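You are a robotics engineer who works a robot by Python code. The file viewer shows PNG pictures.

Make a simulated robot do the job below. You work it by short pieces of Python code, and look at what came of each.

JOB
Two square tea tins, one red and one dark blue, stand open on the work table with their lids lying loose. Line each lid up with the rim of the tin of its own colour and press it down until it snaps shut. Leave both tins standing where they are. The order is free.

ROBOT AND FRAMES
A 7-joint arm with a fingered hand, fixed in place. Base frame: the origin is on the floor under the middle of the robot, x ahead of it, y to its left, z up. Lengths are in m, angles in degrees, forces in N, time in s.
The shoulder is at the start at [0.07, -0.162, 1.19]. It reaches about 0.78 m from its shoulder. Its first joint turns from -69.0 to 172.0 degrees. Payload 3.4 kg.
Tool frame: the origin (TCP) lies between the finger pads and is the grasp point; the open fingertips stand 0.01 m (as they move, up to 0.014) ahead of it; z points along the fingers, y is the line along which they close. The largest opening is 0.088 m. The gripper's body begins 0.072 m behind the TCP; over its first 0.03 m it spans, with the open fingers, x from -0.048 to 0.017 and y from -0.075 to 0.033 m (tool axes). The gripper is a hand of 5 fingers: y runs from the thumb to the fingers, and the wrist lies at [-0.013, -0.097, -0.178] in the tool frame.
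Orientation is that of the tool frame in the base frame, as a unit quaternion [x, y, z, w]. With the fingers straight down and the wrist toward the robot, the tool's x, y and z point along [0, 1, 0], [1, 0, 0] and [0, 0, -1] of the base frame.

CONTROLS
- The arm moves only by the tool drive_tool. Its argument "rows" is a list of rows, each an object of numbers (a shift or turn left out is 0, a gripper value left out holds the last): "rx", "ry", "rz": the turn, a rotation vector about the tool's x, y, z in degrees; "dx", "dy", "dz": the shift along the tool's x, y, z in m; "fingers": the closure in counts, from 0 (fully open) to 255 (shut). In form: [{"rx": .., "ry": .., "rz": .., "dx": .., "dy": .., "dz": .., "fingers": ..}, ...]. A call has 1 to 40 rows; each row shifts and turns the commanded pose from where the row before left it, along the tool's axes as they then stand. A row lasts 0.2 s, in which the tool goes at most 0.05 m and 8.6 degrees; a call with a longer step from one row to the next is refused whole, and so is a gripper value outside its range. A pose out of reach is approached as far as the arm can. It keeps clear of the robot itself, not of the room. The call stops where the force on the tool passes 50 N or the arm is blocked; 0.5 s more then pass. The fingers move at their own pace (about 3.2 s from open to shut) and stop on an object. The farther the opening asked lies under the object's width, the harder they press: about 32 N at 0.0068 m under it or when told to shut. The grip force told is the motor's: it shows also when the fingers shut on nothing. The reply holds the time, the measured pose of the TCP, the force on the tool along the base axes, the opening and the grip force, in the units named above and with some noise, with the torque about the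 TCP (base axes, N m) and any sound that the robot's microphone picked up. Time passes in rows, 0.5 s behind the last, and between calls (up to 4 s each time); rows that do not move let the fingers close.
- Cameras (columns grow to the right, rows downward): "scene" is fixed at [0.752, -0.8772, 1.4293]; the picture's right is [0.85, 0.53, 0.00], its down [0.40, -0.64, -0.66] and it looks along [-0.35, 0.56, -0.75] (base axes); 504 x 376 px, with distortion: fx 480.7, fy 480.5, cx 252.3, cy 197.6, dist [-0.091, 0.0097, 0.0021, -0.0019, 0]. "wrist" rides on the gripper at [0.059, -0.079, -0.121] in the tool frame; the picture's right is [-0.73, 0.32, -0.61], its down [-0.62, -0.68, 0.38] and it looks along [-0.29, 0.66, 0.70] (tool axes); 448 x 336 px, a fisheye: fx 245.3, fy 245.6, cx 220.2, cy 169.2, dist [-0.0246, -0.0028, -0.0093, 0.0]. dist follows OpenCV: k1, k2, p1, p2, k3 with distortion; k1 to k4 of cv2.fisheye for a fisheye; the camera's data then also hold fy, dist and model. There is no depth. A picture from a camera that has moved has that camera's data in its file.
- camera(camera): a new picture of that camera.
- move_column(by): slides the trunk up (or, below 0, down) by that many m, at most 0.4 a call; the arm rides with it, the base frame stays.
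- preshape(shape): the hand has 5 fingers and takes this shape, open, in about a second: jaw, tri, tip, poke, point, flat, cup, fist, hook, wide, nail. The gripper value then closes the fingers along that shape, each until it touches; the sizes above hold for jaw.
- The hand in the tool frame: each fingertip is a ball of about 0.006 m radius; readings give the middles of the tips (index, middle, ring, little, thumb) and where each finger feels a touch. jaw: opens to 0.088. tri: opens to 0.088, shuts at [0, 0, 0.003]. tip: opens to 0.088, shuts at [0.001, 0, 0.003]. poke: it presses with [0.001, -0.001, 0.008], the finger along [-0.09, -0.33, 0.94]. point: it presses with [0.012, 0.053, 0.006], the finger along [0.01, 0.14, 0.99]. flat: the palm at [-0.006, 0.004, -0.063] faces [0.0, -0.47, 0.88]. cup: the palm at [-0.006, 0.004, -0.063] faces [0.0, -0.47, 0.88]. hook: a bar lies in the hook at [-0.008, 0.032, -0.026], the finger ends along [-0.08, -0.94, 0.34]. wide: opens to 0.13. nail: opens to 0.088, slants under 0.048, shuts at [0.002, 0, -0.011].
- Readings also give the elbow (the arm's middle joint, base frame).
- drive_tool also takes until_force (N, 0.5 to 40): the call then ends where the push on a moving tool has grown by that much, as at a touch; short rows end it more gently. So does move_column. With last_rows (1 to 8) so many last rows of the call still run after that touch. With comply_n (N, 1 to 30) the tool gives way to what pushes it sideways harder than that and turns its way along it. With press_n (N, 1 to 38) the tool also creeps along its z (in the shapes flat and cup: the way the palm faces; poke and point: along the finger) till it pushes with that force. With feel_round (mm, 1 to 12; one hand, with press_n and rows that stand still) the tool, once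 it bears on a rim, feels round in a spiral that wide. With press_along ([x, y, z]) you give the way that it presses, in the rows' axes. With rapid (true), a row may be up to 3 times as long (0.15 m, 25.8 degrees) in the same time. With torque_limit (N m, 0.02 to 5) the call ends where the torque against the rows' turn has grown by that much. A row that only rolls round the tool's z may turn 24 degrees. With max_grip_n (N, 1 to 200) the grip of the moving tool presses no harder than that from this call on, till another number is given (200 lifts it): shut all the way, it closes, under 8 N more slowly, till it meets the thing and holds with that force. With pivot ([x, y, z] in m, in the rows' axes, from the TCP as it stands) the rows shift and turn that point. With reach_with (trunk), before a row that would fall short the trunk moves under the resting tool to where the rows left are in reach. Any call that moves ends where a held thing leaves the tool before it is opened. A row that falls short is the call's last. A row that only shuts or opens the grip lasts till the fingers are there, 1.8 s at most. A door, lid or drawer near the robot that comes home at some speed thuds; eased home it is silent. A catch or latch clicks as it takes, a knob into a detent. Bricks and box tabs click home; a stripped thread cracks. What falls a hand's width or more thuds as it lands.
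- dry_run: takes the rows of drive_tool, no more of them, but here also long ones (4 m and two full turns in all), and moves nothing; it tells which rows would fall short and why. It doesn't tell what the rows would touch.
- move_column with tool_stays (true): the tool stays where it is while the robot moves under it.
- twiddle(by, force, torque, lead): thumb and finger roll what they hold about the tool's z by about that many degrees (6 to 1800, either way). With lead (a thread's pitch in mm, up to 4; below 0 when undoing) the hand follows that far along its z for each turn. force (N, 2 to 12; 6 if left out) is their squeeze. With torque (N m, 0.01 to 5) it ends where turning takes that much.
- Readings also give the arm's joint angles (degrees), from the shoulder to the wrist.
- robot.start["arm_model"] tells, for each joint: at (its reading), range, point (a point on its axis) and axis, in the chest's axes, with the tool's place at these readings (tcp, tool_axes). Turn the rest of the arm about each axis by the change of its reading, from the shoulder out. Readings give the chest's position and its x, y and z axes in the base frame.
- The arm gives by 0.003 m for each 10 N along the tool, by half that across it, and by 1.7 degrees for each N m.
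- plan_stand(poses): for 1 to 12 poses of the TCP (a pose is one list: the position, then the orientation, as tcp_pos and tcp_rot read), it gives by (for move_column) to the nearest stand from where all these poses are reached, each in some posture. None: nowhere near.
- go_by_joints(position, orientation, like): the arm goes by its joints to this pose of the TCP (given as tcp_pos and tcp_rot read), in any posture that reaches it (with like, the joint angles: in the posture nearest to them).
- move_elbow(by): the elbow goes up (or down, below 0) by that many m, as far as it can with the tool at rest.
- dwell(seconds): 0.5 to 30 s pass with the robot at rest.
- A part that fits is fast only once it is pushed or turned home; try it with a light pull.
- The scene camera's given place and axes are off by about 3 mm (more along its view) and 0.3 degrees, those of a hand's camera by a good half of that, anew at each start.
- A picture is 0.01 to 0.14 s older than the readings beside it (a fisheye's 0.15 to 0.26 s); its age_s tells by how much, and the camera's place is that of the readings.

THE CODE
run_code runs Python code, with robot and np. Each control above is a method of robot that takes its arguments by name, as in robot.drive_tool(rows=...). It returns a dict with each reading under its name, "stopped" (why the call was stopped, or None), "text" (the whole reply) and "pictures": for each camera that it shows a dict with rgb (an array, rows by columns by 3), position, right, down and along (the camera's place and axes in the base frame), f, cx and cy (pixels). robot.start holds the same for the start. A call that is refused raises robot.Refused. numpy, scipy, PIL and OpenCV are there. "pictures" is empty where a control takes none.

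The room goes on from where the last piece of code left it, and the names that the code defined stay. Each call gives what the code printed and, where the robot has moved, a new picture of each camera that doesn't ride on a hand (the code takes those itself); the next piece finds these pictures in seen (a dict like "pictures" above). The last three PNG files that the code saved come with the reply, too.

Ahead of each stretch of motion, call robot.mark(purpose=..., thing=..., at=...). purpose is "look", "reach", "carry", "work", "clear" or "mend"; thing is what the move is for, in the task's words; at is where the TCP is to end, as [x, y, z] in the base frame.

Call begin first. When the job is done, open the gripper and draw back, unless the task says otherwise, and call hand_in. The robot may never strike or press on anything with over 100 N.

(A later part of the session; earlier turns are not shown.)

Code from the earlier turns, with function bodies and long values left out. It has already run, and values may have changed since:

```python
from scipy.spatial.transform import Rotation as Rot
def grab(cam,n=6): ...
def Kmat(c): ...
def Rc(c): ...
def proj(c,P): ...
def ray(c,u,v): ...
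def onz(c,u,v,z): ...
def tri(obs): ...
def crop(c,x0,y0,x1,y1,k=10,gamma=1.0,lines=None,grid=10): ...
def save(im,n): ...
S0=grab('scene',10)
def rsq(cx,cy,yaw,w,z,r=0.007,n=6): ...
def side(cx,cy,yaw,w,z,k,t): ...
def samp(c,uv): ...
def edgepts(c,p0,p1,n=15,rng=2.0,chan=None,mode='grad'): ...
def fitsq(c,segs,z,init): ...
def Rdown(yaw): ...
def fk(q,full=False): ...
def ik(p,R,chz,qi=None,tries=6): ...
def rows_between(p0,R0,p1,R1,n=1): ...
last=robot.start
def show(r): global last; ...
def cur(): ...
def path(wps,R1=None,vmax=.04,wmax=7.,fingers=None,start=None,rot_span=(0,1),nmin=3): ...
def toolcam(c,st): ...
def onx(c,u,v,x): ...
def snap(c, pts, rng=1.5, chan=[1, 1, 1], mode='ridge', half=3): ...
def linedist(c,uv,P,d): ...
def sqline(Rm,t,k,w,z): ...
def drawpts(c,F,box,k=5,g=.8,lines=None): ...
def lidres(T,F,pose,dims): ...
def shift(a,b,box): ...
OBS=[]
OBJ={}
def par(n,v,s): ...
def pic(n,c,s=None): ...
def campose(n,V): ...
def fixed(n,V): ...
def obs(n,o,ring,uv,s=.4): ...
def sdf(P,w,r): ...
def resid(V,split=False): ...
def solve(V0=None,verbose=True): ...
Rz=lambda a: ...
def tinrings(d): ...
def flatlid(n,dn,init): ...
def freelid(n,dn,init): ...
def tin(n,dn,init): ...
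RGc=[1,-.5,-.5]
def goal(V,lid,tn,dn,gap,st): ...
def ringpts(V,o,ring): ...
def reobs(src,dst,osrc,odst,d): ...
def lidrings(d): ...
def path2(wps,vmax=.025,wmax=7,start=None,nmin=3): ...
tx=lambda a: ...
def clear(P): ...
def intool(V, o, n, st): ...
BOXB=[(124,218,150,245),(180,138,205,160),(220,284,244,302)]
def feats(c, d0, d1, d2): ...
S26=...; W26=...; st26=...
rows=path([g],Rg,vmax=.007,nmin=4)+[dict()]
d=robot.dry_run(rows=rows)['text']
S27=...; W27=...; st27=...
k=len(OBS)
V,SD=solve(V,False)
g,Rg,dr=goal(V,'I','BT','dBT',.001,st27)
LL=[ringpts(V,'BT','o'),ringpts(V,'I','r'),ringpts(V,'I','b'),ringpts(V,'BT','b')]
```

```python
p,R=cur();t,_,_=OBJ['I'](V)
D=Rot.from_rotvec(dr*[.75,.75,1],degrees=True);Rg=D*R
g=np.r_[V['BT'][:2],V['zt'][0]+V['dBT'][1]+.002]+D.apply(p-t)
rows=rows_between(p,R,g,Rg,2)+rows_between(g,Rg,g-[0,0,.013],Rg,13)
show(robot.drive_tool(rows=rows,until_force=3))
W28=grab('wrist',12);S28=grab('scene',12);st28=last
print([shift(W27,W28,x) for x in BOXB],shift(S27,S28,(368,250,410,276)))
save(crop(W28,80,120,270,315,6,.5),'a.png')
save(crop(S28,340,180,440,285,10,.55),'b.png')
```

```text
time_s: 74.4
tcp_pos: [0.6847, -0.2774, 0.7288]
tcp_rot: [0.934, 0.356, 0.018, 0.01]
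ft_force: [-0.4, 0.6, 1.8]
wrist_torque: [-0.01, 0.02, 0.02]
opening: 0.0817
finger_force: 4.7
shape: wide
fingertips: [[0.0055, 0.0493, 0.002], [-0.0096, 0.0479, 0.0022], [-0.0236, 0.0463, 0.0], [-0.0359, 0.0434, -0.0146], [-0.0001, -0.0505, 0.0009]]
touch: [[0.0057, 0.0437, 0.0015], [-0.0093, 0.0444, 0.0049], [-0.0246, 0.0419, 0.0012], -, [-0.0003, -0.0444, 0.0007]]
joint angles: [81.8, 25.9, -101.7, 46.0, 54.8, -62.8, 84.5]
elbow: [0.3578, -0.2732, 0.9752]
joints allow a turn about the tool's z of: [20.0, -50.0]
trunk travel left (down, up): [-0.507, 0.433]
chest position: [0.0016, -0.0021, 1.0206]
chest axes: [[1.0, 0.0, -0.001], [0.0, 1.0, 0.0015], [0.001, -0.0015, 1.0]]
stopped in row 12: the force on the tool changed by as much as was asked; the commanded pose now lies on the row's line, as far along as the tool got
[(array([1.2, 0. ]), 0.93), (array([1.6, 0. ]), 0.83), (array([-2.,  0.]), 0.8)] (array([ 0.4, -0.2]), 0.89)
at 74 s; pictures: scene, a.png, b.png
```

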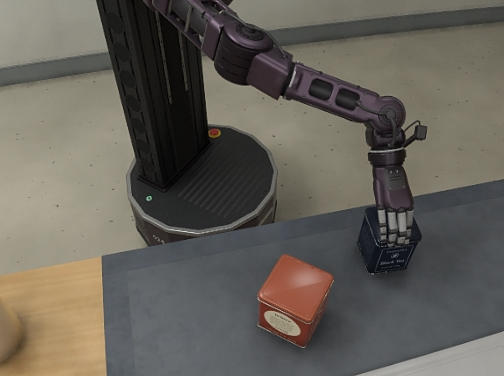

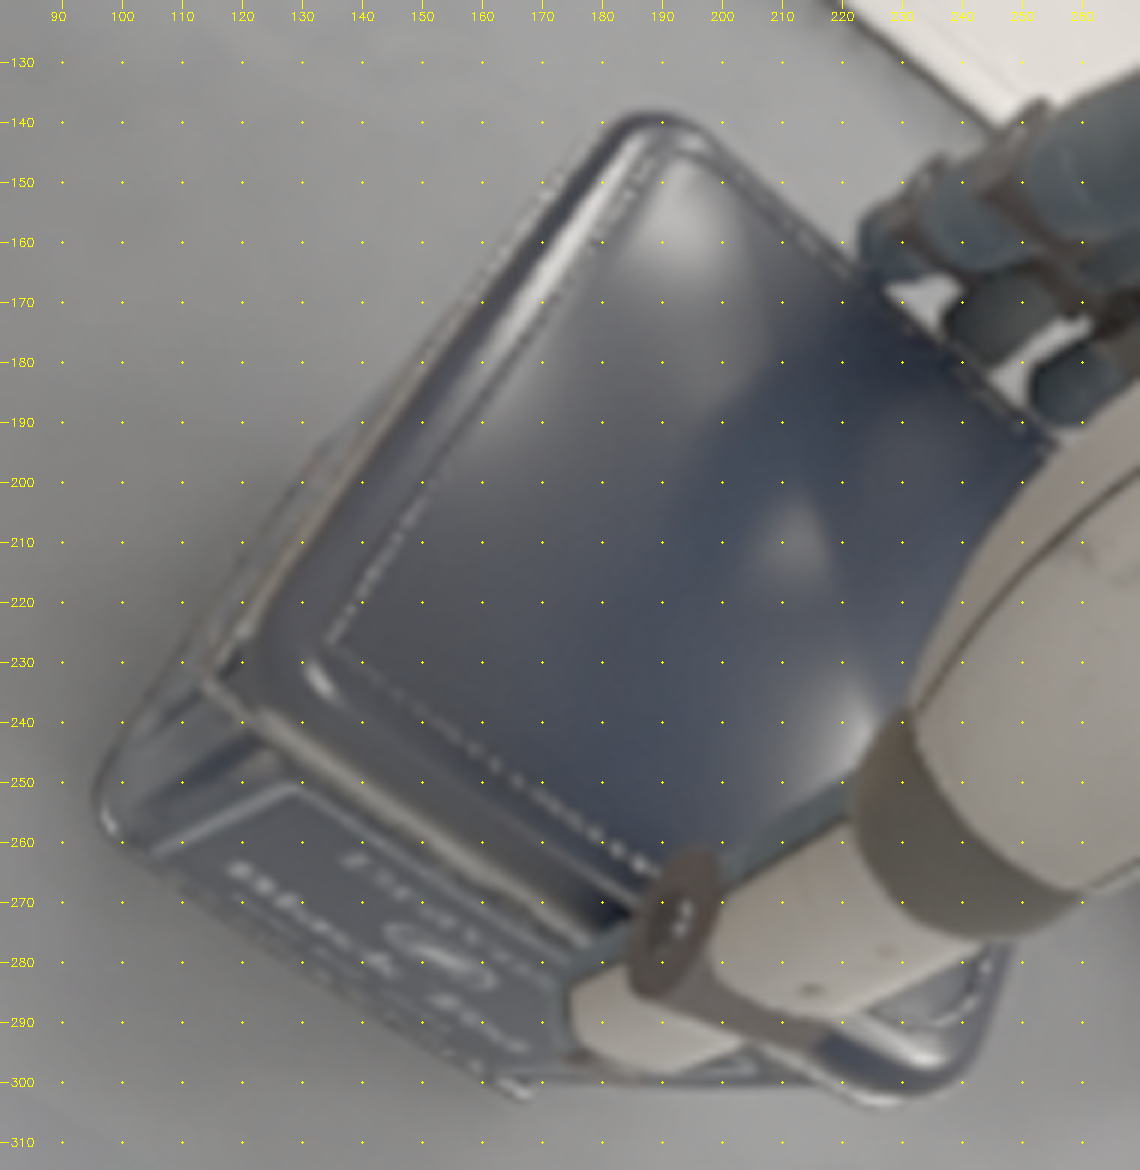

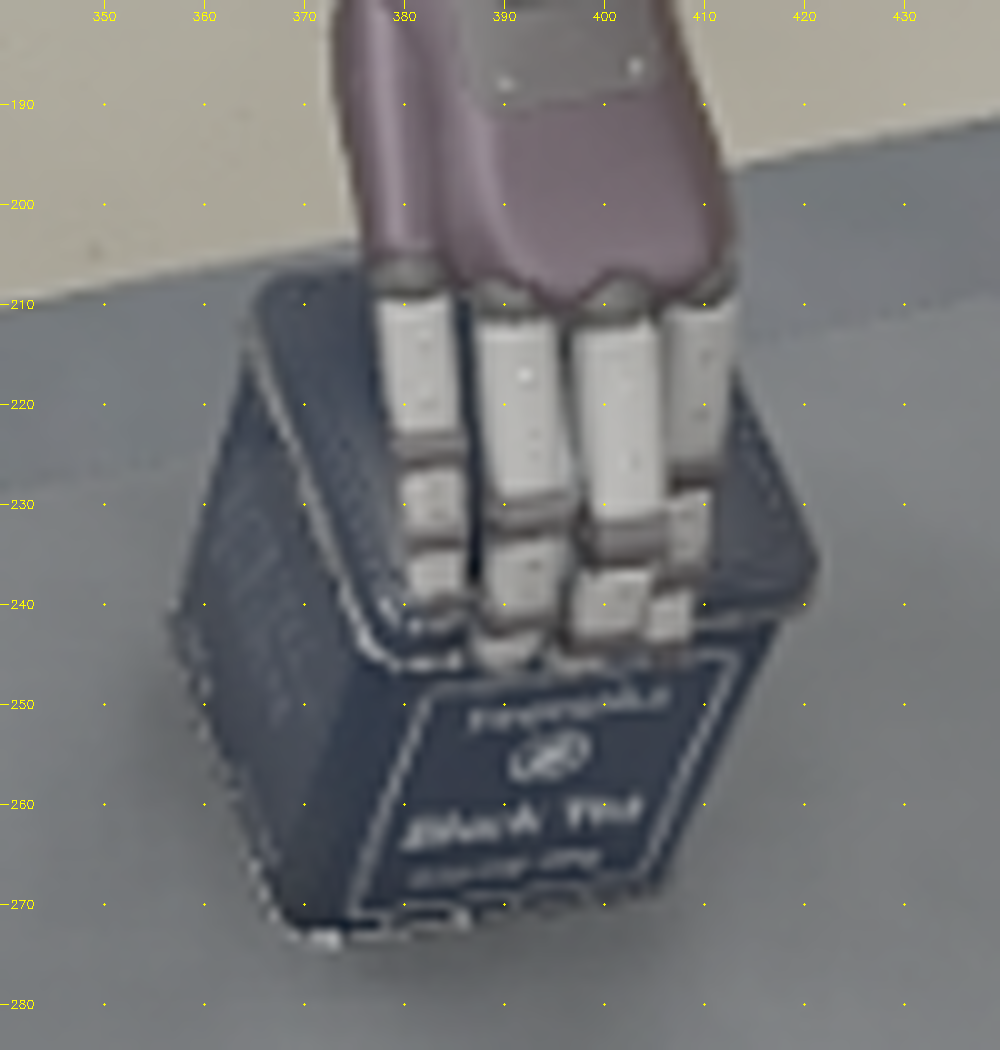

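```python
pic('W28',W28);pic('S28',S28);freelid('J','dBL',[.685,-.276,.717,0,0,40]);k=len(OBS)
par('BT2',[.6855,-.275,40.1],[.05,.05,10])
OBJ['BT2']=lambda V:(np.r_[V['BT2'][:2],V['zt']],Rz(V['BT2'][2]),{**tinrings(V['dBT']),'l':(V['dBT'][0],V['zlb'][0],.001)})
obs('W28','BT2','l',snap(W28,[(132,252.3),(150,265.3),(170,279)],rng=1))
obs('W28','BT2','b',[(96.3,251),(97.7,256.5)],.6);obs('S28','BT2','b',snap(S28,[(358,247),(365,266)],rng=1),.6)
obs('W28','J','b',snap(W28,[(118,227.5),(133,203.5),(150.5,177.5),(163.5,159.5),(173,148)]));obs('W28','J','b',snap(W28,[(130,245.3),(145,255.5),(172,273)]));obs('W28','J','b',snap(W28,[(210,295.5),(223,302)],half=1))
obs('W28','J','r',snap(W28,[(138,221.5),(146,208.5),(154,196)],rng=1));obs('W28','J','r',snap(W28,[(174.5,166),(184.5,151.5)],rng=1));obs('W28','J','r',snap(W28,[(141,232),(163,247.3),(186,263)]));obs('W28','J','r',snap(W28,[(204,150.5),(216,161.3),(234,176.3),(250,190.5)],rng=1),.7)
obs('S28','J','b',snap(S28,[(366.3,218),(370,228),(374,239)]));obs('S28','J','b',snap(S28,[(380,246),(385,245.6)],half=1));obs('S28','J','b',snap(S28,[(410,242),(416,241.3)],half=1))
obs('S28','J','s',snap(S28,[(414.3,219),(419.8,231)],mode='grad'),.6);obs('S28','J','s',snap(S28,[(370,207),(375,206.5)],mode='grad',half=1),.6)
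V,SD=solve(V,False)
for o,r in list(zip(OBS,resid(V,True)))[k:]: print(o[:3],np.round(r*o[5],1))
for n in ['dBT','BT','BT2','J','zt']: print(n,V[n],SD[n])
print(intool(V,'J','W28',st28))
```

```text
('W28', 'BT2', 'l') [ 0.  -0.1  0.1]
('W28', 'BT2', 'b') [ 0.2 -0.2]
('S28', 'BT2', 'b') [ 0.4 -0.4]
('W28', 'J', 'b') [-0.2 -0.1  0.1  0.2  0.1]
('W28', 'J', 'b') [-0.2 -0.3  0.3]
('W28', 'J', 'b') [ 0.1 -0.2]
('W28', 'J', 'r') [ 0.2 -0.  -0.1]
('W28', 'J', 'r') [-0.7  0.3]
('W28', 'J', 'r') [-0.1  0.1  0.3]
('W28', 'J', 'r') [ 0.2 -0.1 -0.2  0.2]
('S28', 'J', 'b') [-0.2 -0.3 -0.1]
('S28', 'J', 'b') [-0.2  0.2]
('S28', 'J', 'b') [ 0.1 -0. ]
('S28', 'J', 's') [-0.2 -0.5]
('S28', 'J', 's') [-0.1  0.1]
dBT [0.0834 0.1025 0.0006 0.0018 0.0108] [0.0004 0.0005 0.0003 0.0006 0.0008]
BT [ 0.685  -0.2754 40.1284] [0.0008 0.0008 0.2389]
BT2 [ 0.6854 -0.2761 40.0656] [0.001  0.001  0.7161]
J [ 0.686  -0.2761  0.7186  0.433  -1.297  40.0539] [0.0008 0.0009 0.0013 0.4791 0.552  0.1948]
zt [0.62] [0.001]
(array([ 0.0012, -0.0006,  0.0103]), array([ 1.2604, -0.2852,  1.6948]))
at 74 s; pictures: none, as the robot has not moved
```

```python
robot.mark(purpose='work',thing='dark blue lid',at=[.6845,-.2775,.724])
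p,R=cur();R2=R*Rot.from_euler('y',-1.0,degrees=True);p2=p+[-.0002,-.0002,-.003]
rows=rows_between(p,R,p2,R2,3)+rows_between(p2,R2,p2-[0,0,.010],R2,10)
show(robot.drive_tool(rows=rows,until_force=20,max_grip_n=18))
W29=grab('wrist',12);S29=grab('scene',12);st29=last
print([shift(W28,W29,x) for x in BOXB],shift(S28,S29,(368,250,410,276)),shift(S28,S29,(362,204,376,220)),shift(S28,S29,(411,226,424,244)))
save(crop(W29,80,120,270,315,6,.5),'a.png')
save(crop(S29,340,180,440,285,10,.55),'b.png')
```

```text
time_s: 77.3
tcp_pos: [0.6853, -0.2787, 0.7279]
tcp_rot: [0.934, 0.356, 0.017, 0.014]
ft_force: [-1.1, -0.1, 17.9]
wrist_torque: [0.03, 0.01, -0.02]
opening: 0.0833
finger_force: 17.8
shape: wide
fingertips: [[0.0043, 0.0469, 0.0032], [-0.0102, 0.0458, 0.0033], [-0.0228, 0.0456, 0.0012], [-0.0355, 0.0387, -0.0117], [0.0004, -0.0493, 0.0022]]
touch: [[0.0049, 0.0426, 0.0022], [-0.0104, 0.0428, 0.0042], [-0.0233, 0.0415, 0.001], -, [0.0001, -0.0455, -0.0007]]
joint angles: [81.0, 24.4, -101.3, 42.9, 55.0, -62.2, 83.0]
elbow: [0.3576, -0.2655, 0.971]
joints allow a turn about the tool's z of: [10.0, -50.0]
trunk travel left (down, up): [-0.507, 0.433]
chest position: [-0.0022, -0.001, 1.0213]
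chest axes: [[1.0, -0.0001, 0.0018], [0.0001, 1.0, 0.0003], [-0.0018, -0.0003, 1.0]]
heard: snap
[(array([-0.8, -1. ]), 0.97), (array([-0.2, -0.6]), 0.98), (array([-0.8,  0.2]), 0.9)] (array([0.2, 0.2]), 0.92) (array([0.2, 0.2]), 0.98) (array([0. , 0.8]), 0.98)
at 77 s; pictures: scene, a.png, b.png
```

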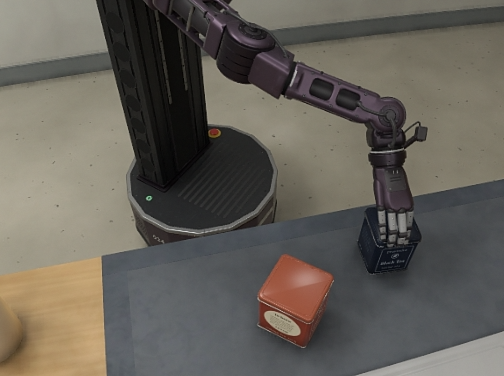

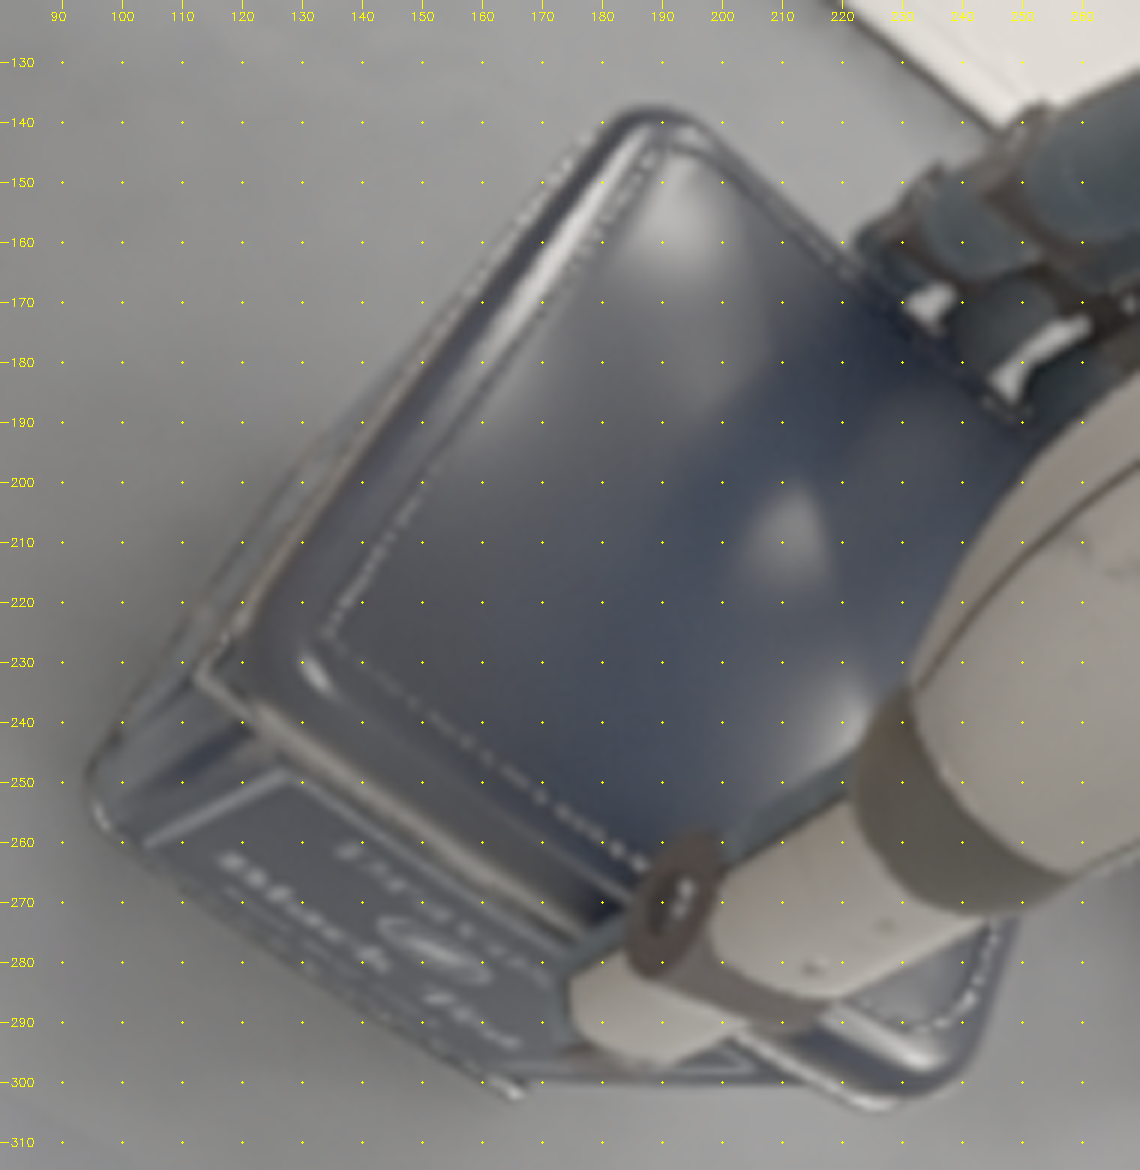

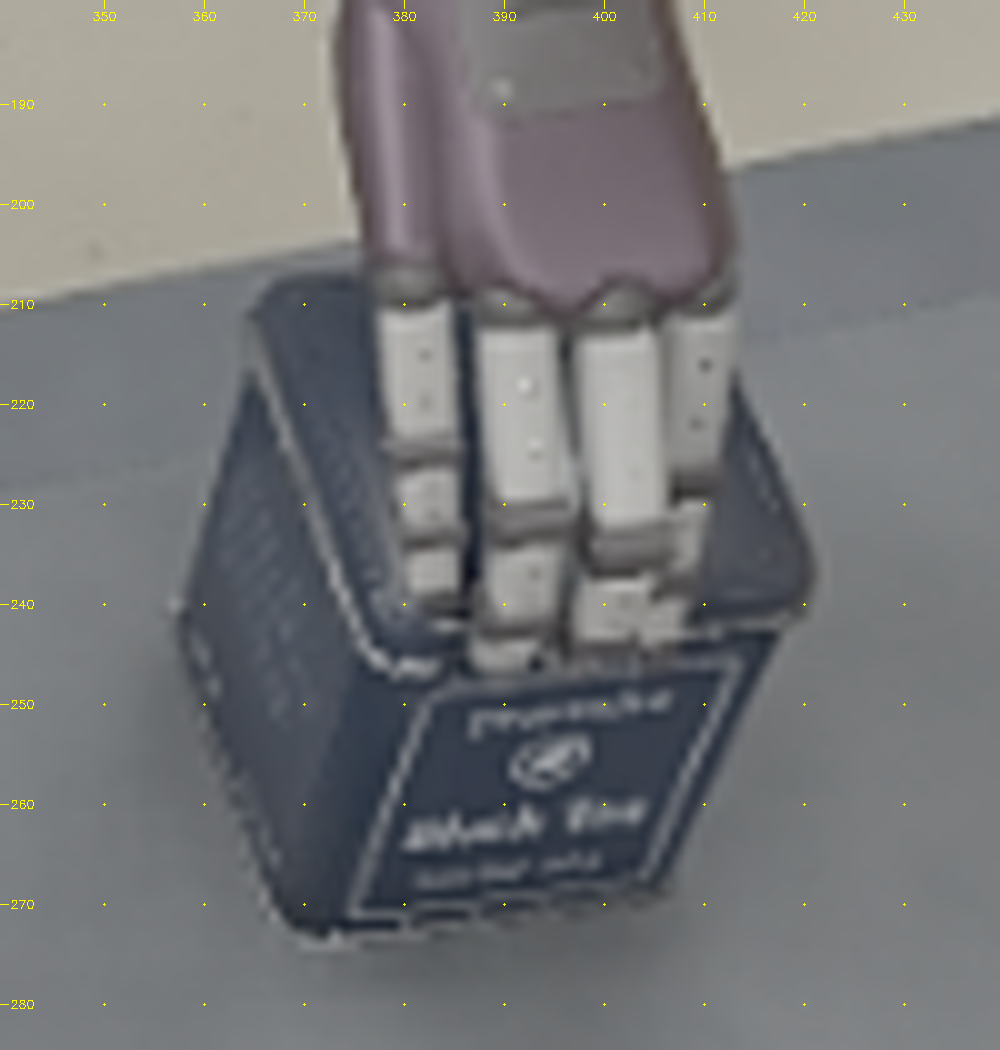

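```python
p,R=cur()
rows=rows_between(p,R,p+[0,0,.0145],R,6)+[dict()]*3
show(robot.drive_tool(rows=rows,max_grip_n=9))
W30=grab('wrist',10);S30=grab('scene',12);st30=last
print([shift(W29,W30,x) for x in BOXB],shift(S29,S30,(368,250,410,276)),shift(S29,S30,(362,204,376,220)),shift(S29,S30,(411,226,424,244)))
save(crop(W30,80,120,270,315,6,.5),'a.png')
save(crop(S30,340,180,440,285,10,.55),'b.png')
```

```text
time_s: 79.2
tcp_pos: [0.685, -0.2795, 0.7294]
tcp_rot: [0.935, 0.355, 0.011, 0.012]
ft_force: [1.4, 0.3, 1.1]
mean force: [0.33, 0.33, 0.23]
wrist_torque: [0.02, 0.03, 0.02]
opening: 0.0825
finger_force: 9.0
shape: wide
fingertips: [[0.0059, 0.0457, 0.0025], [-0.009, 0.0445, 0.0039], [-0.0228, 0.0456, 0.0012], [-0.0355, 0.0387, -0.0117], [0.0, -0.0503, 0.0009]]
touch: [[0.006, 0.0418, 0.0038], [-0.0093, 0.0417, 0.004], -, -, [-0.0002, -0.0451, 0.0018]]
joint angles: [81.7, 25.3, -100.9, 44.7, 55.0, -63.5, 82.9]
elbow: [0.3559, -0.2687, 0.9737]
joints allow a turn about the tool's z of: [20.0, -50.0]
trunk travel left (down, up): [-0.507, 0.433]
chest position: [0.0014, -0.0018, 1.0199]
chest axes: [[1.0, 0.0, -0.0014], [0.0, 1.0, 0.0016], [0.0014, -0.0016, 1.0]]
[(array([-2.2,  2.6]), 0.96), (array([-2.2,  2.4]), 0.97), (array([-3.6,  1. ]), 0.94)] (array([0., 0.]), 0.97) (array([-0.2,  0. ]), 0.99) (array([-0.2,  0. ]), 0.98)
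at 79 s; pictures: scene, a.png, b.png
```

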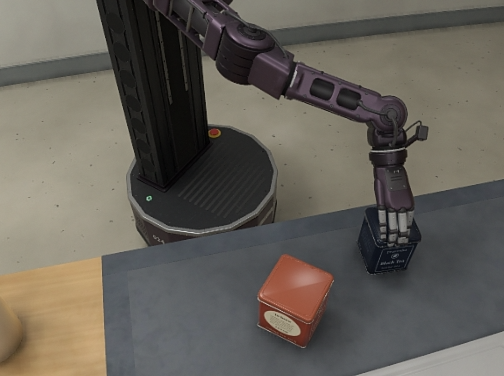

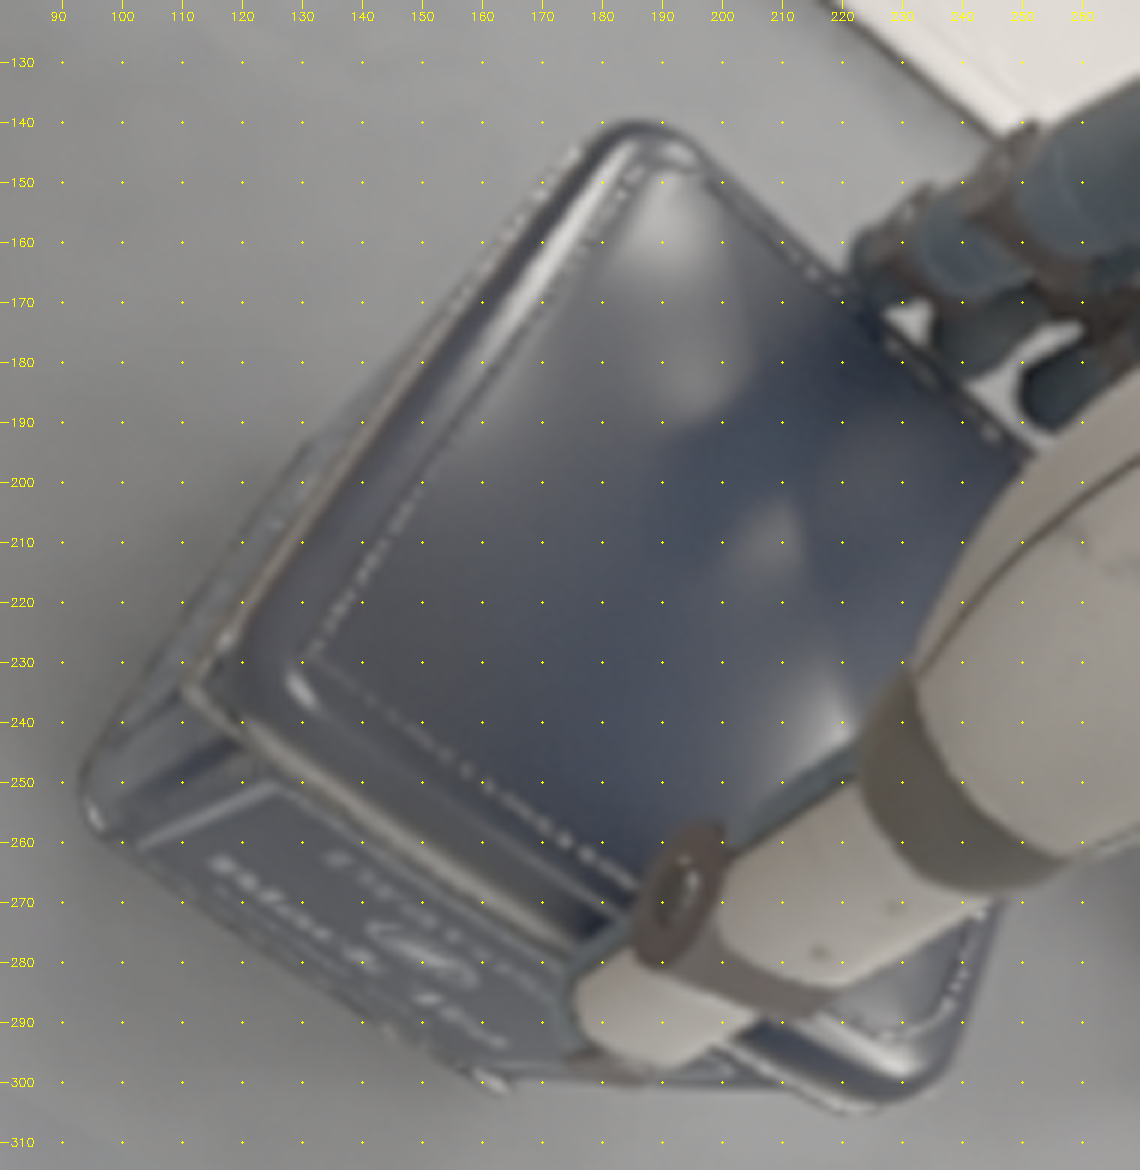

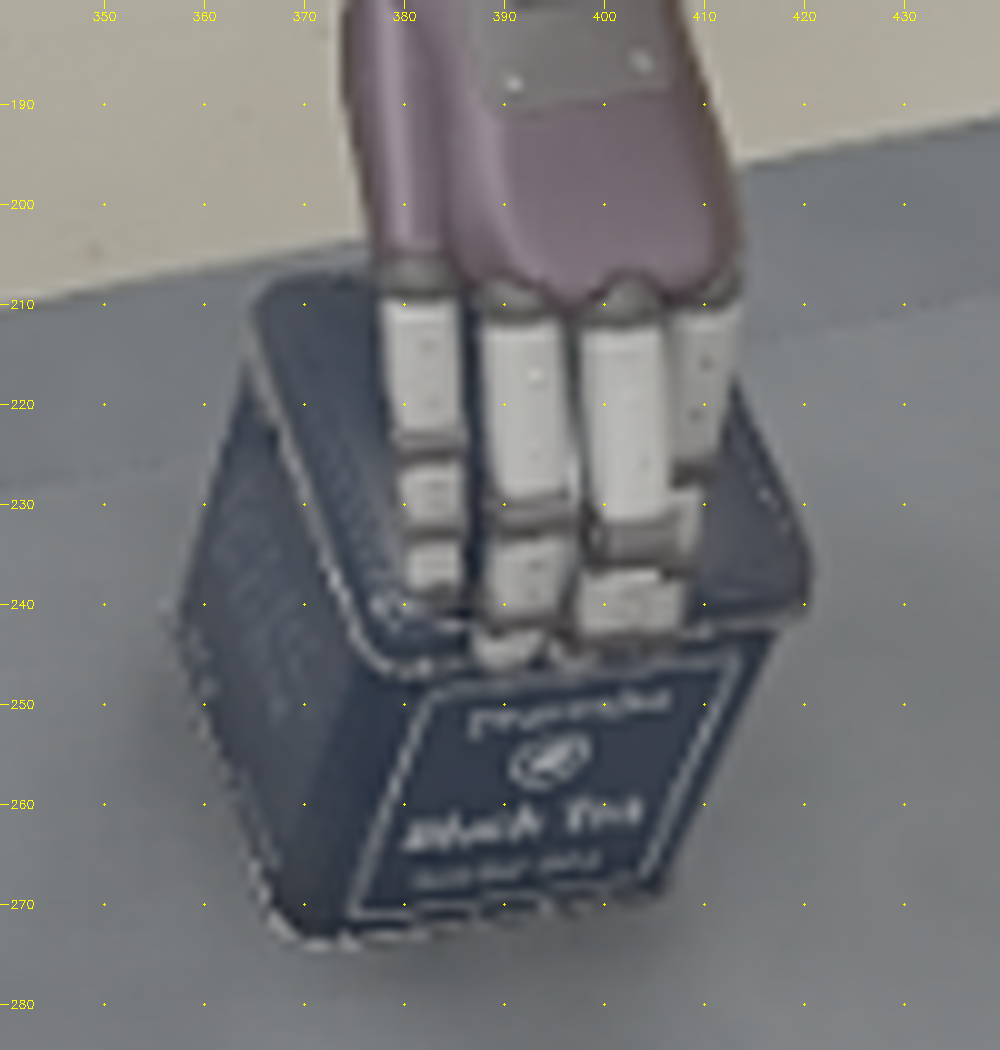

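```python
pic('W30',W30);pic('S30',S30);freelid('K','dBL',[.685,-.276,.716,0,0,40]);k=len(OBS)
par('BT3',[.6855,-.275,40.1],[.05,.05,10])
OBJ['BT3']=lambda V:(np.r_[V['BT3'][:2],V['zt']],Rz(V['BT3'][2]),{**tinrings(V['dBT']),'l':(V['dBT'][0],V['zlb'][0],.001)})
obs('W30','BT3','l',snap(W30,[(130,253),(148,265.7),(168,279.5)],rng=1))
obs('W30','BT3','b',[(93.8,250),(95.2,255.5)],.6);obs('S30','BT3','b',snap(S30,[(358,247),(365,266)],rng=1),.6)
obs('W30','K','b',snap(W30,[(115.5,229),(131,205.5),(148.5,179.5),(161.5,162),(171,150.3)]));obs('W30','K','b',snap(W30,[(127.5,247.3),(142.5,257.5),(169,274.7)]));obs('W30','K','b',snap(W30,[(204,296),(219,303.5)],half=1))
obs('W30','K','r',snap(W30,[(135,223.5),(143.5,210.5),(151.5,198)],rng=1));obs('W30','K','r',snap(W30,[(172.3,168.3),(182.3,153.8)],rng=1));obs('W30','K','r',snap(W30,[(138.5,234),(160.5,249.5),(183,265)]));obs('W30','K','r',snap(W30,[(201.5,153),(213.5,163.7),(231,179),(245,192)],rng=1),.7);obs('W30','K','r',snap(W30,[(242.5,273),(239,284)],rng=1),.7)
obs('S30','K','b',snap(S30,[(366.3,218),(370,228),(374,239)]));obs('S30','K','b',snap(S30,[(380,246.6),(385,246.2)],half=1));obs('S30','K','b',snap(S30,[(410,242.8),(416,242)],half=1))
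obs('S30','K','s',snap(S30,[(414,219.7),(419.5,231.7)],mode='grad'),.6);obs('S30','K','s',snap(S30,[(370,207.2),(375,206.7)],mode='grad',half=1),.6)
V,SD=solve(V,False)
for o,r in list(zip(OBS,resid(V,True)))[k:]: print(o[:3],np.round(r*o[5],1))
for n in ['dBT','dBL','BT3','J','K','G','dRT','dRL','zt']: print(n,V[n],SD[n])
```

```text
('W30', 'BT3', 'l') [ 0.  -0.   0.1]
('W30', 'BT3', 'b') [ 0.2 -0.3]
('S30', 'BT3', 'b') [ 0.3 -0.3]
('W30', 'K', 'b') [-0.1  0.   0.2  0.3  0.3]
('W30', 'K', 'b') [-0.2 -0.2 -0.3]
('W30', 'K', 'b') [ 0.3 -0.2]
('W30', 'K', 'r') [0.1 0.1 0. ]
('W30', 'K', 'r') [-1.4  0.2]
('W30', 'K', 'r') [-0.   0.4  0.4]
('W30', 'K', 'r') [ 0.5 -0.1 -0.1 -0.3]
('W30', 'K', 'r') [0.5 0.6]
('S30', 'K', 'b') [-0.1 -0.   0.1]
('S30', 'K', 'b') [0.1 0. ]
('S30', 'K', 'b') [0.2 0. ]
('S30', 'K', 's') [-0.2 -0.3]
('S30', 'K', 's') [-0. -0.]
dBT [0.0835 0.1025 0.0006 0.0017 0.011 ] [0.0004 0.0005 0.0003 0.0006 0.0008]
dBL [0.0872 0.075  0.0107] [0.0003 0.0002 0.0004]
BT3 [ 0.6859 -0.2762 40.1959] [0.001  0.001  0.7028]
J [ 0.686  -0.2759  0.719   0.5711 -1.1412 40.0584] [0.0008 0.0009 0.0013 0.473  0.55   0.1942]
K [ 0.686  -0.2761  0.7177  0.3053 -0.4065 39.833 ] [0.0008 0.0009 0.0013 0.4833 0.4254 0.1967]
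G [ 0.5937 -0.489   0.7183  0.3063  0.0132  3.3365] [0.0008 0.0008 0.0014 0.5966 0.5066 0.2232]
dRT [0.0962 0.1057 0.0011 0.0005 0.0084] [0.0005 0.0005 0.0003 0.0006 0.0006]
dRL [0.1001 0.0871 0.01  ] [0.0005 0.0003 0.0006]
zt [0.62] [0.0011]
at 79 s; pictures: none, as the robot has not moved
```

```python
Sf=fixed('S0',V)
def zon(c,uv,cx,cy,yaw,k,half):
    a=np.radians(yaw+90*k);n=np.array([np.cos(a),np.sin(a),0]);out=[]
    for u,v in uv:
        d=ray(c,u,v);s=(half-(c['position']-[cx,cy,0])@n)/(d@n);out.append((c['position']+s*d)[2])
    return np.array(out)
get=lambda n,o,r,i=0:[x[3] for x in OBS if x[:3]==(n,o,r)][i]
print('blue near rim',zon(Sf,get('S0','BT','i'),*V['BT'],-1,.0835/2-.001),'bead',zon(Sf,np.r_[get('S30','K','b',1),get('S30','K','b',2)],*V['BT3'],-1,.0872/2))
print('blue far rim',zon(Sf,get('S0','BT','o'),*V['BT'],1,.0835/2),'lid top',zon(Sf,get('S30','K','s',1),*V['BT3'],1,.0852/2))
print('red near rim',zon(Sf,get('S0','RT','i'),*V['RT'],-1,.0962/2-.001),'bead',zon(Sf,get('S15','G','b'),*V['G'][[0,1,5]],-1,.1001/2))
print('red far rim',zon(Sf,get('S0','RT','o'),*V['RT'],1,.0962/2),'lid top',zon(Sf,snap(S30,[(291,255),(308,262.5),(326,270.3)],mode='grad',chan=RGc),.5945,-.489,3.3,1,.0981/2))
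for nm,S in (('S0',S0),('S30',S30)):
    print(nm,'blue label top',snap(S,[(386,248.2),(408,245.6)],rng=1).ravel(),'bottom',snap(S,[(378,270.5),(400,268)],rng=1).ravel())
save(np.hstack([crop(S0,350,195,428,280,10,.5),crop(S30,350,195,428,280,10,.5)]),'a.png')
```

```text
blue near rim [0.7248 0.7246] bead [0.7184 0.7186 0.7181 0.7185]
blue far rim [0.7229 0.7232 0.7229] lid top [0.7279 0.7279]
red near rim [0.7257 0.7264 0.7262] bead [0.7195 0.7186 0.7193]
red far rim [0.7249 0.7253 0.7255] lid top [0.7281 0.7276 0.7274]
S0 blue label top [386.0117 248.2993 408.0117 245.6993] bottom [378.0226 270.6987 399.9435 267.5032]
S30 blue label top [386.0352 248.4979 408.0235 245.7986] bottom [378.0452 270.8974 399.9774 267.8013]
at 79 s; pictures: a.png
```

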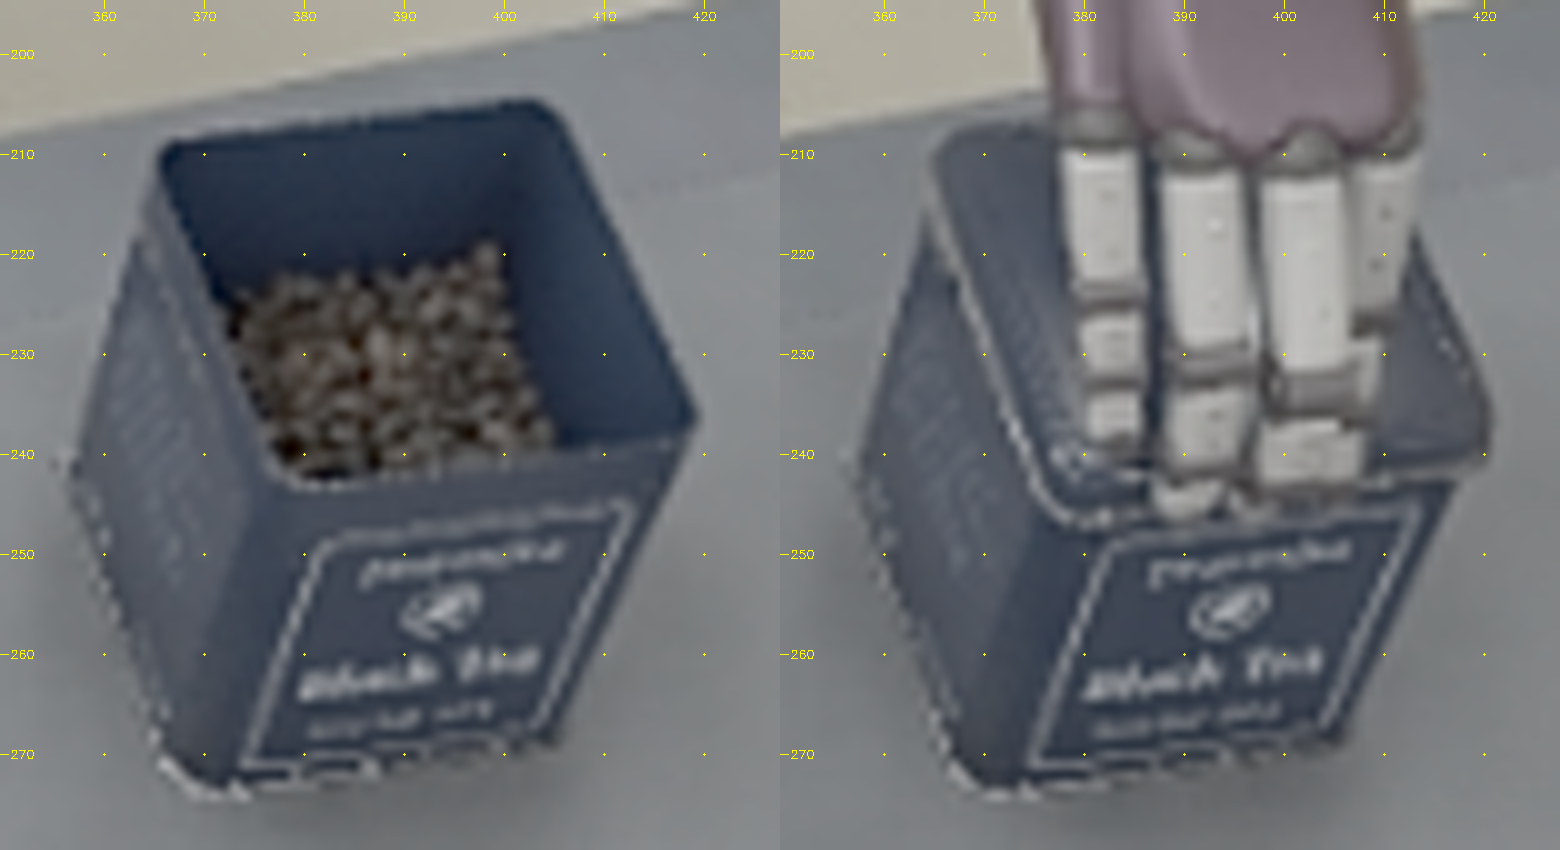

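```python
robot.mark(purpose='work',thing='dark blue lid',at=[.684,-.278,.727])
show(robot.drive_tool(rows=[dict(dz=.001,dy=-.0007),dict(dz=.0015,dy=-.0007),dict(dz=.0015),dict(dz=.001)],max_grip_n=2))
Sa=grab('scene',8)
show(robot.drive_tool(rows=[dict(),dict(dz=-.001),dict(dz=-.001),dict(dz=-.001),dict(dz=-.001),dict(),dict(),dict()],max_grip_n=12))
W31=grab('wrist',8);S31=grab('scene',12)
print(shift(Sa,S31,(368,250,410,276)),shift(Sa,S31,(362,204,376,220)),shift(Sa,S31,(411,226,424,244)))
save(crop(W31,80,120,270,315,5,.5),'a.png')
save(np.hstack([crop(S30,350,195,428,280,10,.5),crop(S31,350,195,428,280,10,.5)]),'b.png')
```

```text
time_s: 80.3
tcp_pos: [0.685, -0.2794, 0.7299]
tcp_rot: [0.934, 0.357, 0.013, 0.013]
ft_force: [1.2, -2.1, 4.6]
wrist_torque: [-0.04, -0.02, -0.01]
opening: 0.0793
finger_force: 2.3
shape: wide
fingertips: [[0.0059, 0.0457, 0.0025], [-0.01, 0.0453, 0.0031], [-0.023, 0.0479, -0.0003], [-0.0355, 0.0387, -0.0117], [-0.0012, -0.05, 0.0009]]
touch: [[0.0048, 0.0416, 0.0029], [-0.0101, 0.04, 0.0045], -, -, [-0.0011, -0.0461, 0.003]]
joint angles: [81.4, 25.0, -100.9, 44.4, 54.6, -63.2, 83.1]
elbow: [0.3579, -0.2664, 0.9712]
joints allow a turn about the tool's z of: [10.0, -50.0]
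trunk travel left (down, up): [-0.507, 0.433]
chest position: [-0.0006, -0.0012, 1.0203]
chest axes: [[1.0, -0.0002, -0.0006], [0.0002, 1.0, 0.0016], [0.0006, -0.0016, 1.0]]
time_s: 82.0
tcp_pos: [0.6837, -0.277, 0.7303]
tcp_rot: [0.934, 0.358, 0.01, 0.01]
ft_force: [-0.4, -1.8, 1.5]
mean force: [-0.87, 0.04, 1.39]
wrist_torque: [0.11, 0.11, 0.04]
opening: 0.082
finger_force: 12.4
shape: wide
fingertips: [[0.0054, 0.0466, 0.0028], [-0.0097, 0.0466, 0.003], [-0.023, 0.0459, 0.0011], [-0.0355, 0.0387, -0.0117], [0.0003, -0.0491, 0.0018]]
touch: [[0.0046, 0.0434, 0.0033], [-0.0101, 0.043, 0.0033], [-0.0236, 0.0417, 0.0031], -, [0.0003, -0.045, 0.0017]]
joint angles: [81.6, 25.3, -100.7, 44.9, 55.0, -63.7, 82.8]
elbow: [0.3566, -0.2687, 0.9738]
joints allow a turn about the tool's z of: [10.0, -50.0]
trunk travel left (down, up): [-0.507, 0.433]
chest position: [-0.0003, -0.0013, 1.0202]
chest axes: [[1.0, 0.0, -0.001], [0.0, 1.0, 0.0016], [0.001, -0.0016, 1.0]]
(array([0., 0.]), 0.98) (array([0.2, 0. ]), 0.99) (array([0.2, 0. ]), 0.98)
at 82 s; pictures: scene, a.png, b.png
```

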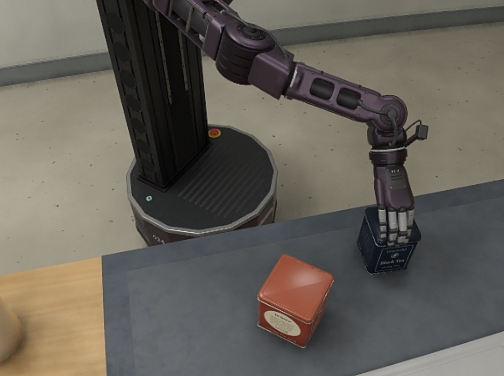

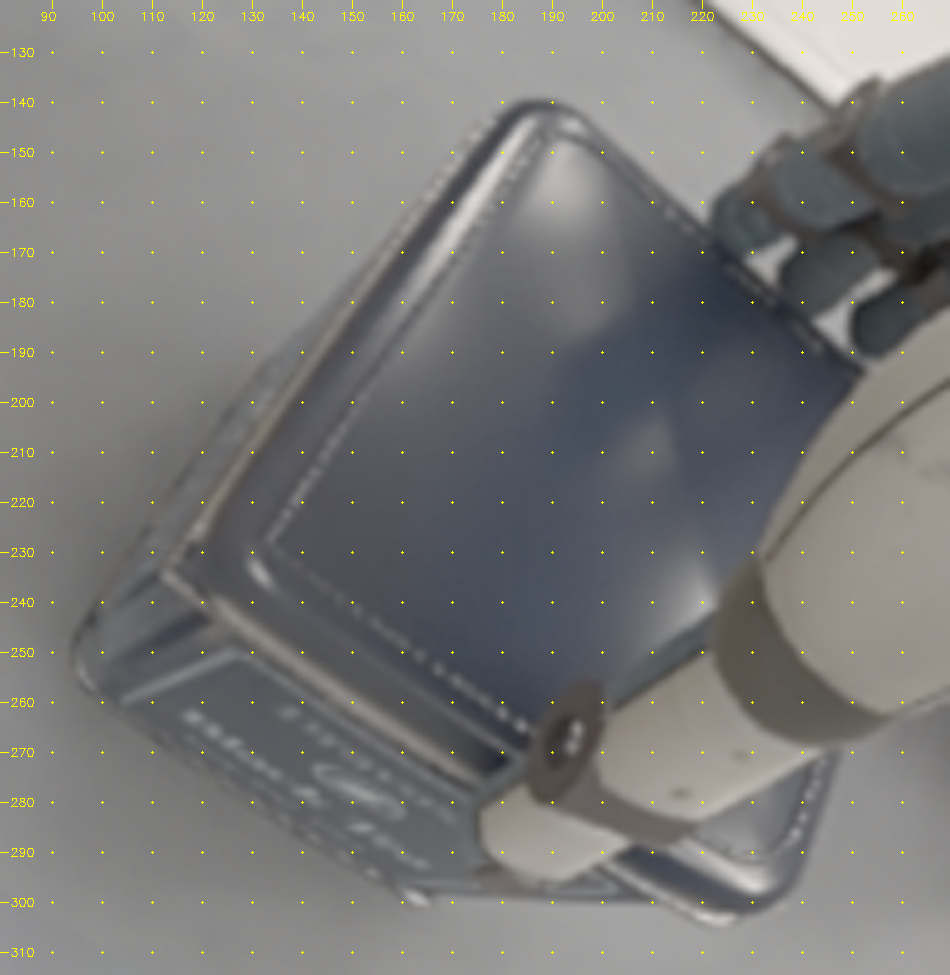

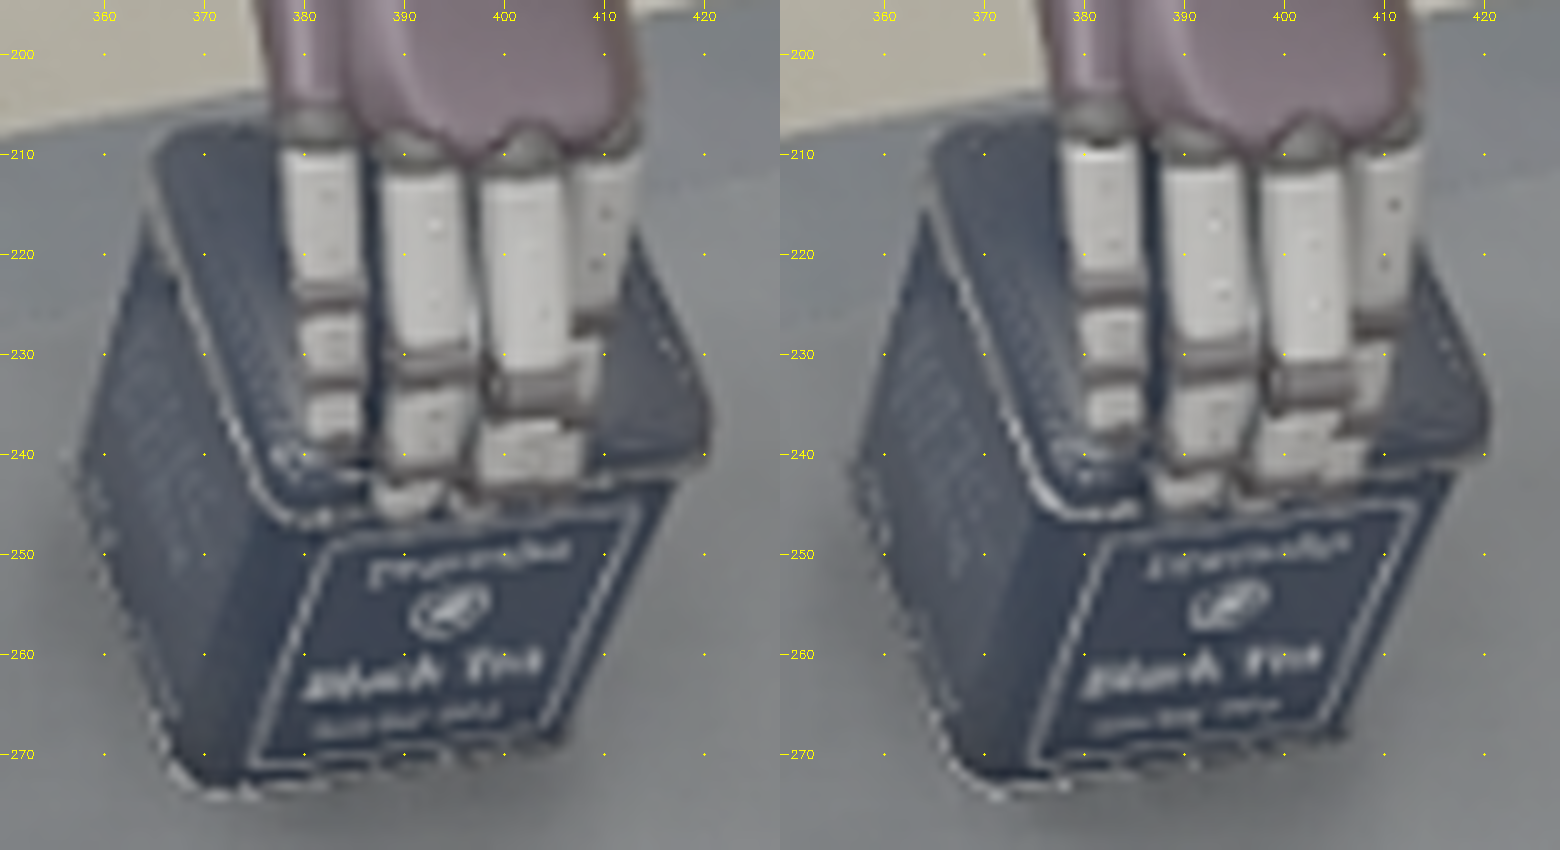

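```python
robot.mark(purpose='clear',thing='dark blue lid',at=[.62,-.23,.83])
show(robot.drive_tool(rows=[dict(fingers=50),dict(dz=-.001),dict(dz=-.001)]))
p,R=cur()
rows,poses=path2([(p+[0,0,.025],R),([.665,-.262,.80],Rdown(-44)*tx(-12)),([.62,-.23,.83],Rdown(-38)*tx(-24))],vmax=.025)
rows+=[dict()]
d=robot.dry_run(rows=rows)['text'];print(len(rows),d)
if d.startswith('every') and last['opening']>.097:
    show(robot.drive_tool(rows=rows))
W32=grab('wrist',10);S32=grab('scene',12)
save(crop(W32,0,0,448,336,3,.6,grid=0),'a.png')
save(crop(S32,240,190,440,355,7,.6),'b.png')
```

```text
time_s: 83.7
tcp_pos: [0.6839, -0.277, 0.731]
tcp_rot: [0.934, 0.357, 0.011, 0.012]
ft_force: [0.4, 0.9, 0.2]
wrist_torque: [-0.01, -0.04, -0.04]
opening: 0.0994
finger_force: 0.0
shape: wide
fingertips: [[0.0051, 0.057, -0.0006], [-0.0087, 0.0585, -0.0017], [-0.0228, 0.0578, -0.0043], [-0.0359, 0.056, -0.0221], [-0.0002, -0.0585, -0.0028]]
joint angles: [81.8, 25.4, -100.8, 45.4, 54.6, -63.9, 83.3]
elbow: [0.3584, -0.2676, 0.9719]
joints allow a turn about the tool's z of: [20.0, -50.0]
trunk travel left (down, up): [-0.507, 0.433]
chest position: [0.0009, -0.0016, 1.0209]
chest axes: [[1.0, 0.0, -0.0013], [0.0, 1.0, 0.0016], [0.0013, -0.0016, 1.0]]
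9 every row is in reach
fingertips at the last pose, as now bent (base frame): [[0.664, -0.258, 0.855], [0.656, -0.27, 0.855], [0.646, -0.28, 0.858], [0.631, -0.284, 0.873], [0.576, -0.196, 0.809]]
time_s: 85.9
tcp_pos: [0.6218, -0.2319, 0.8308]
tcp_rot: [0.88, 0.427, 0.091, 0.185]
ft_force: [-0.3, 0.0, -0.5]
wrist_torque: [-0.01, 0.0, 0.01]
opening: 0.0994
finger_force: 0.1
shape: wide
fingertips: [[0.0051, 0.057, -0.0006], [-0.0089, 0.0578, -0.0019], [-0.0228, 0.0578, -0.0043], [-0.0359, 0.056, -0.0221], [-0.0002, -0.0585, -0.0028]]
joint angles: [103.7, 35.3, -123.9, 97.0, 37.1, -80.9, 115.7]
elbow: [0.3307, -0.3225, 1.0648]
joints allow a turn about the tool's z of: [40.0, -70.0]
trunk travel left (down, up): [-0.507, 0.433]
chest position: [0.0006, -0.0017, 1.0205]
chest axes: [[1.0, -0.0001, -0.001], [0.0001, 1.0, 0.0017], [0.001, -0.0017, 1.0]]
at 86 s; pictures: scene, a.png, b.png
```

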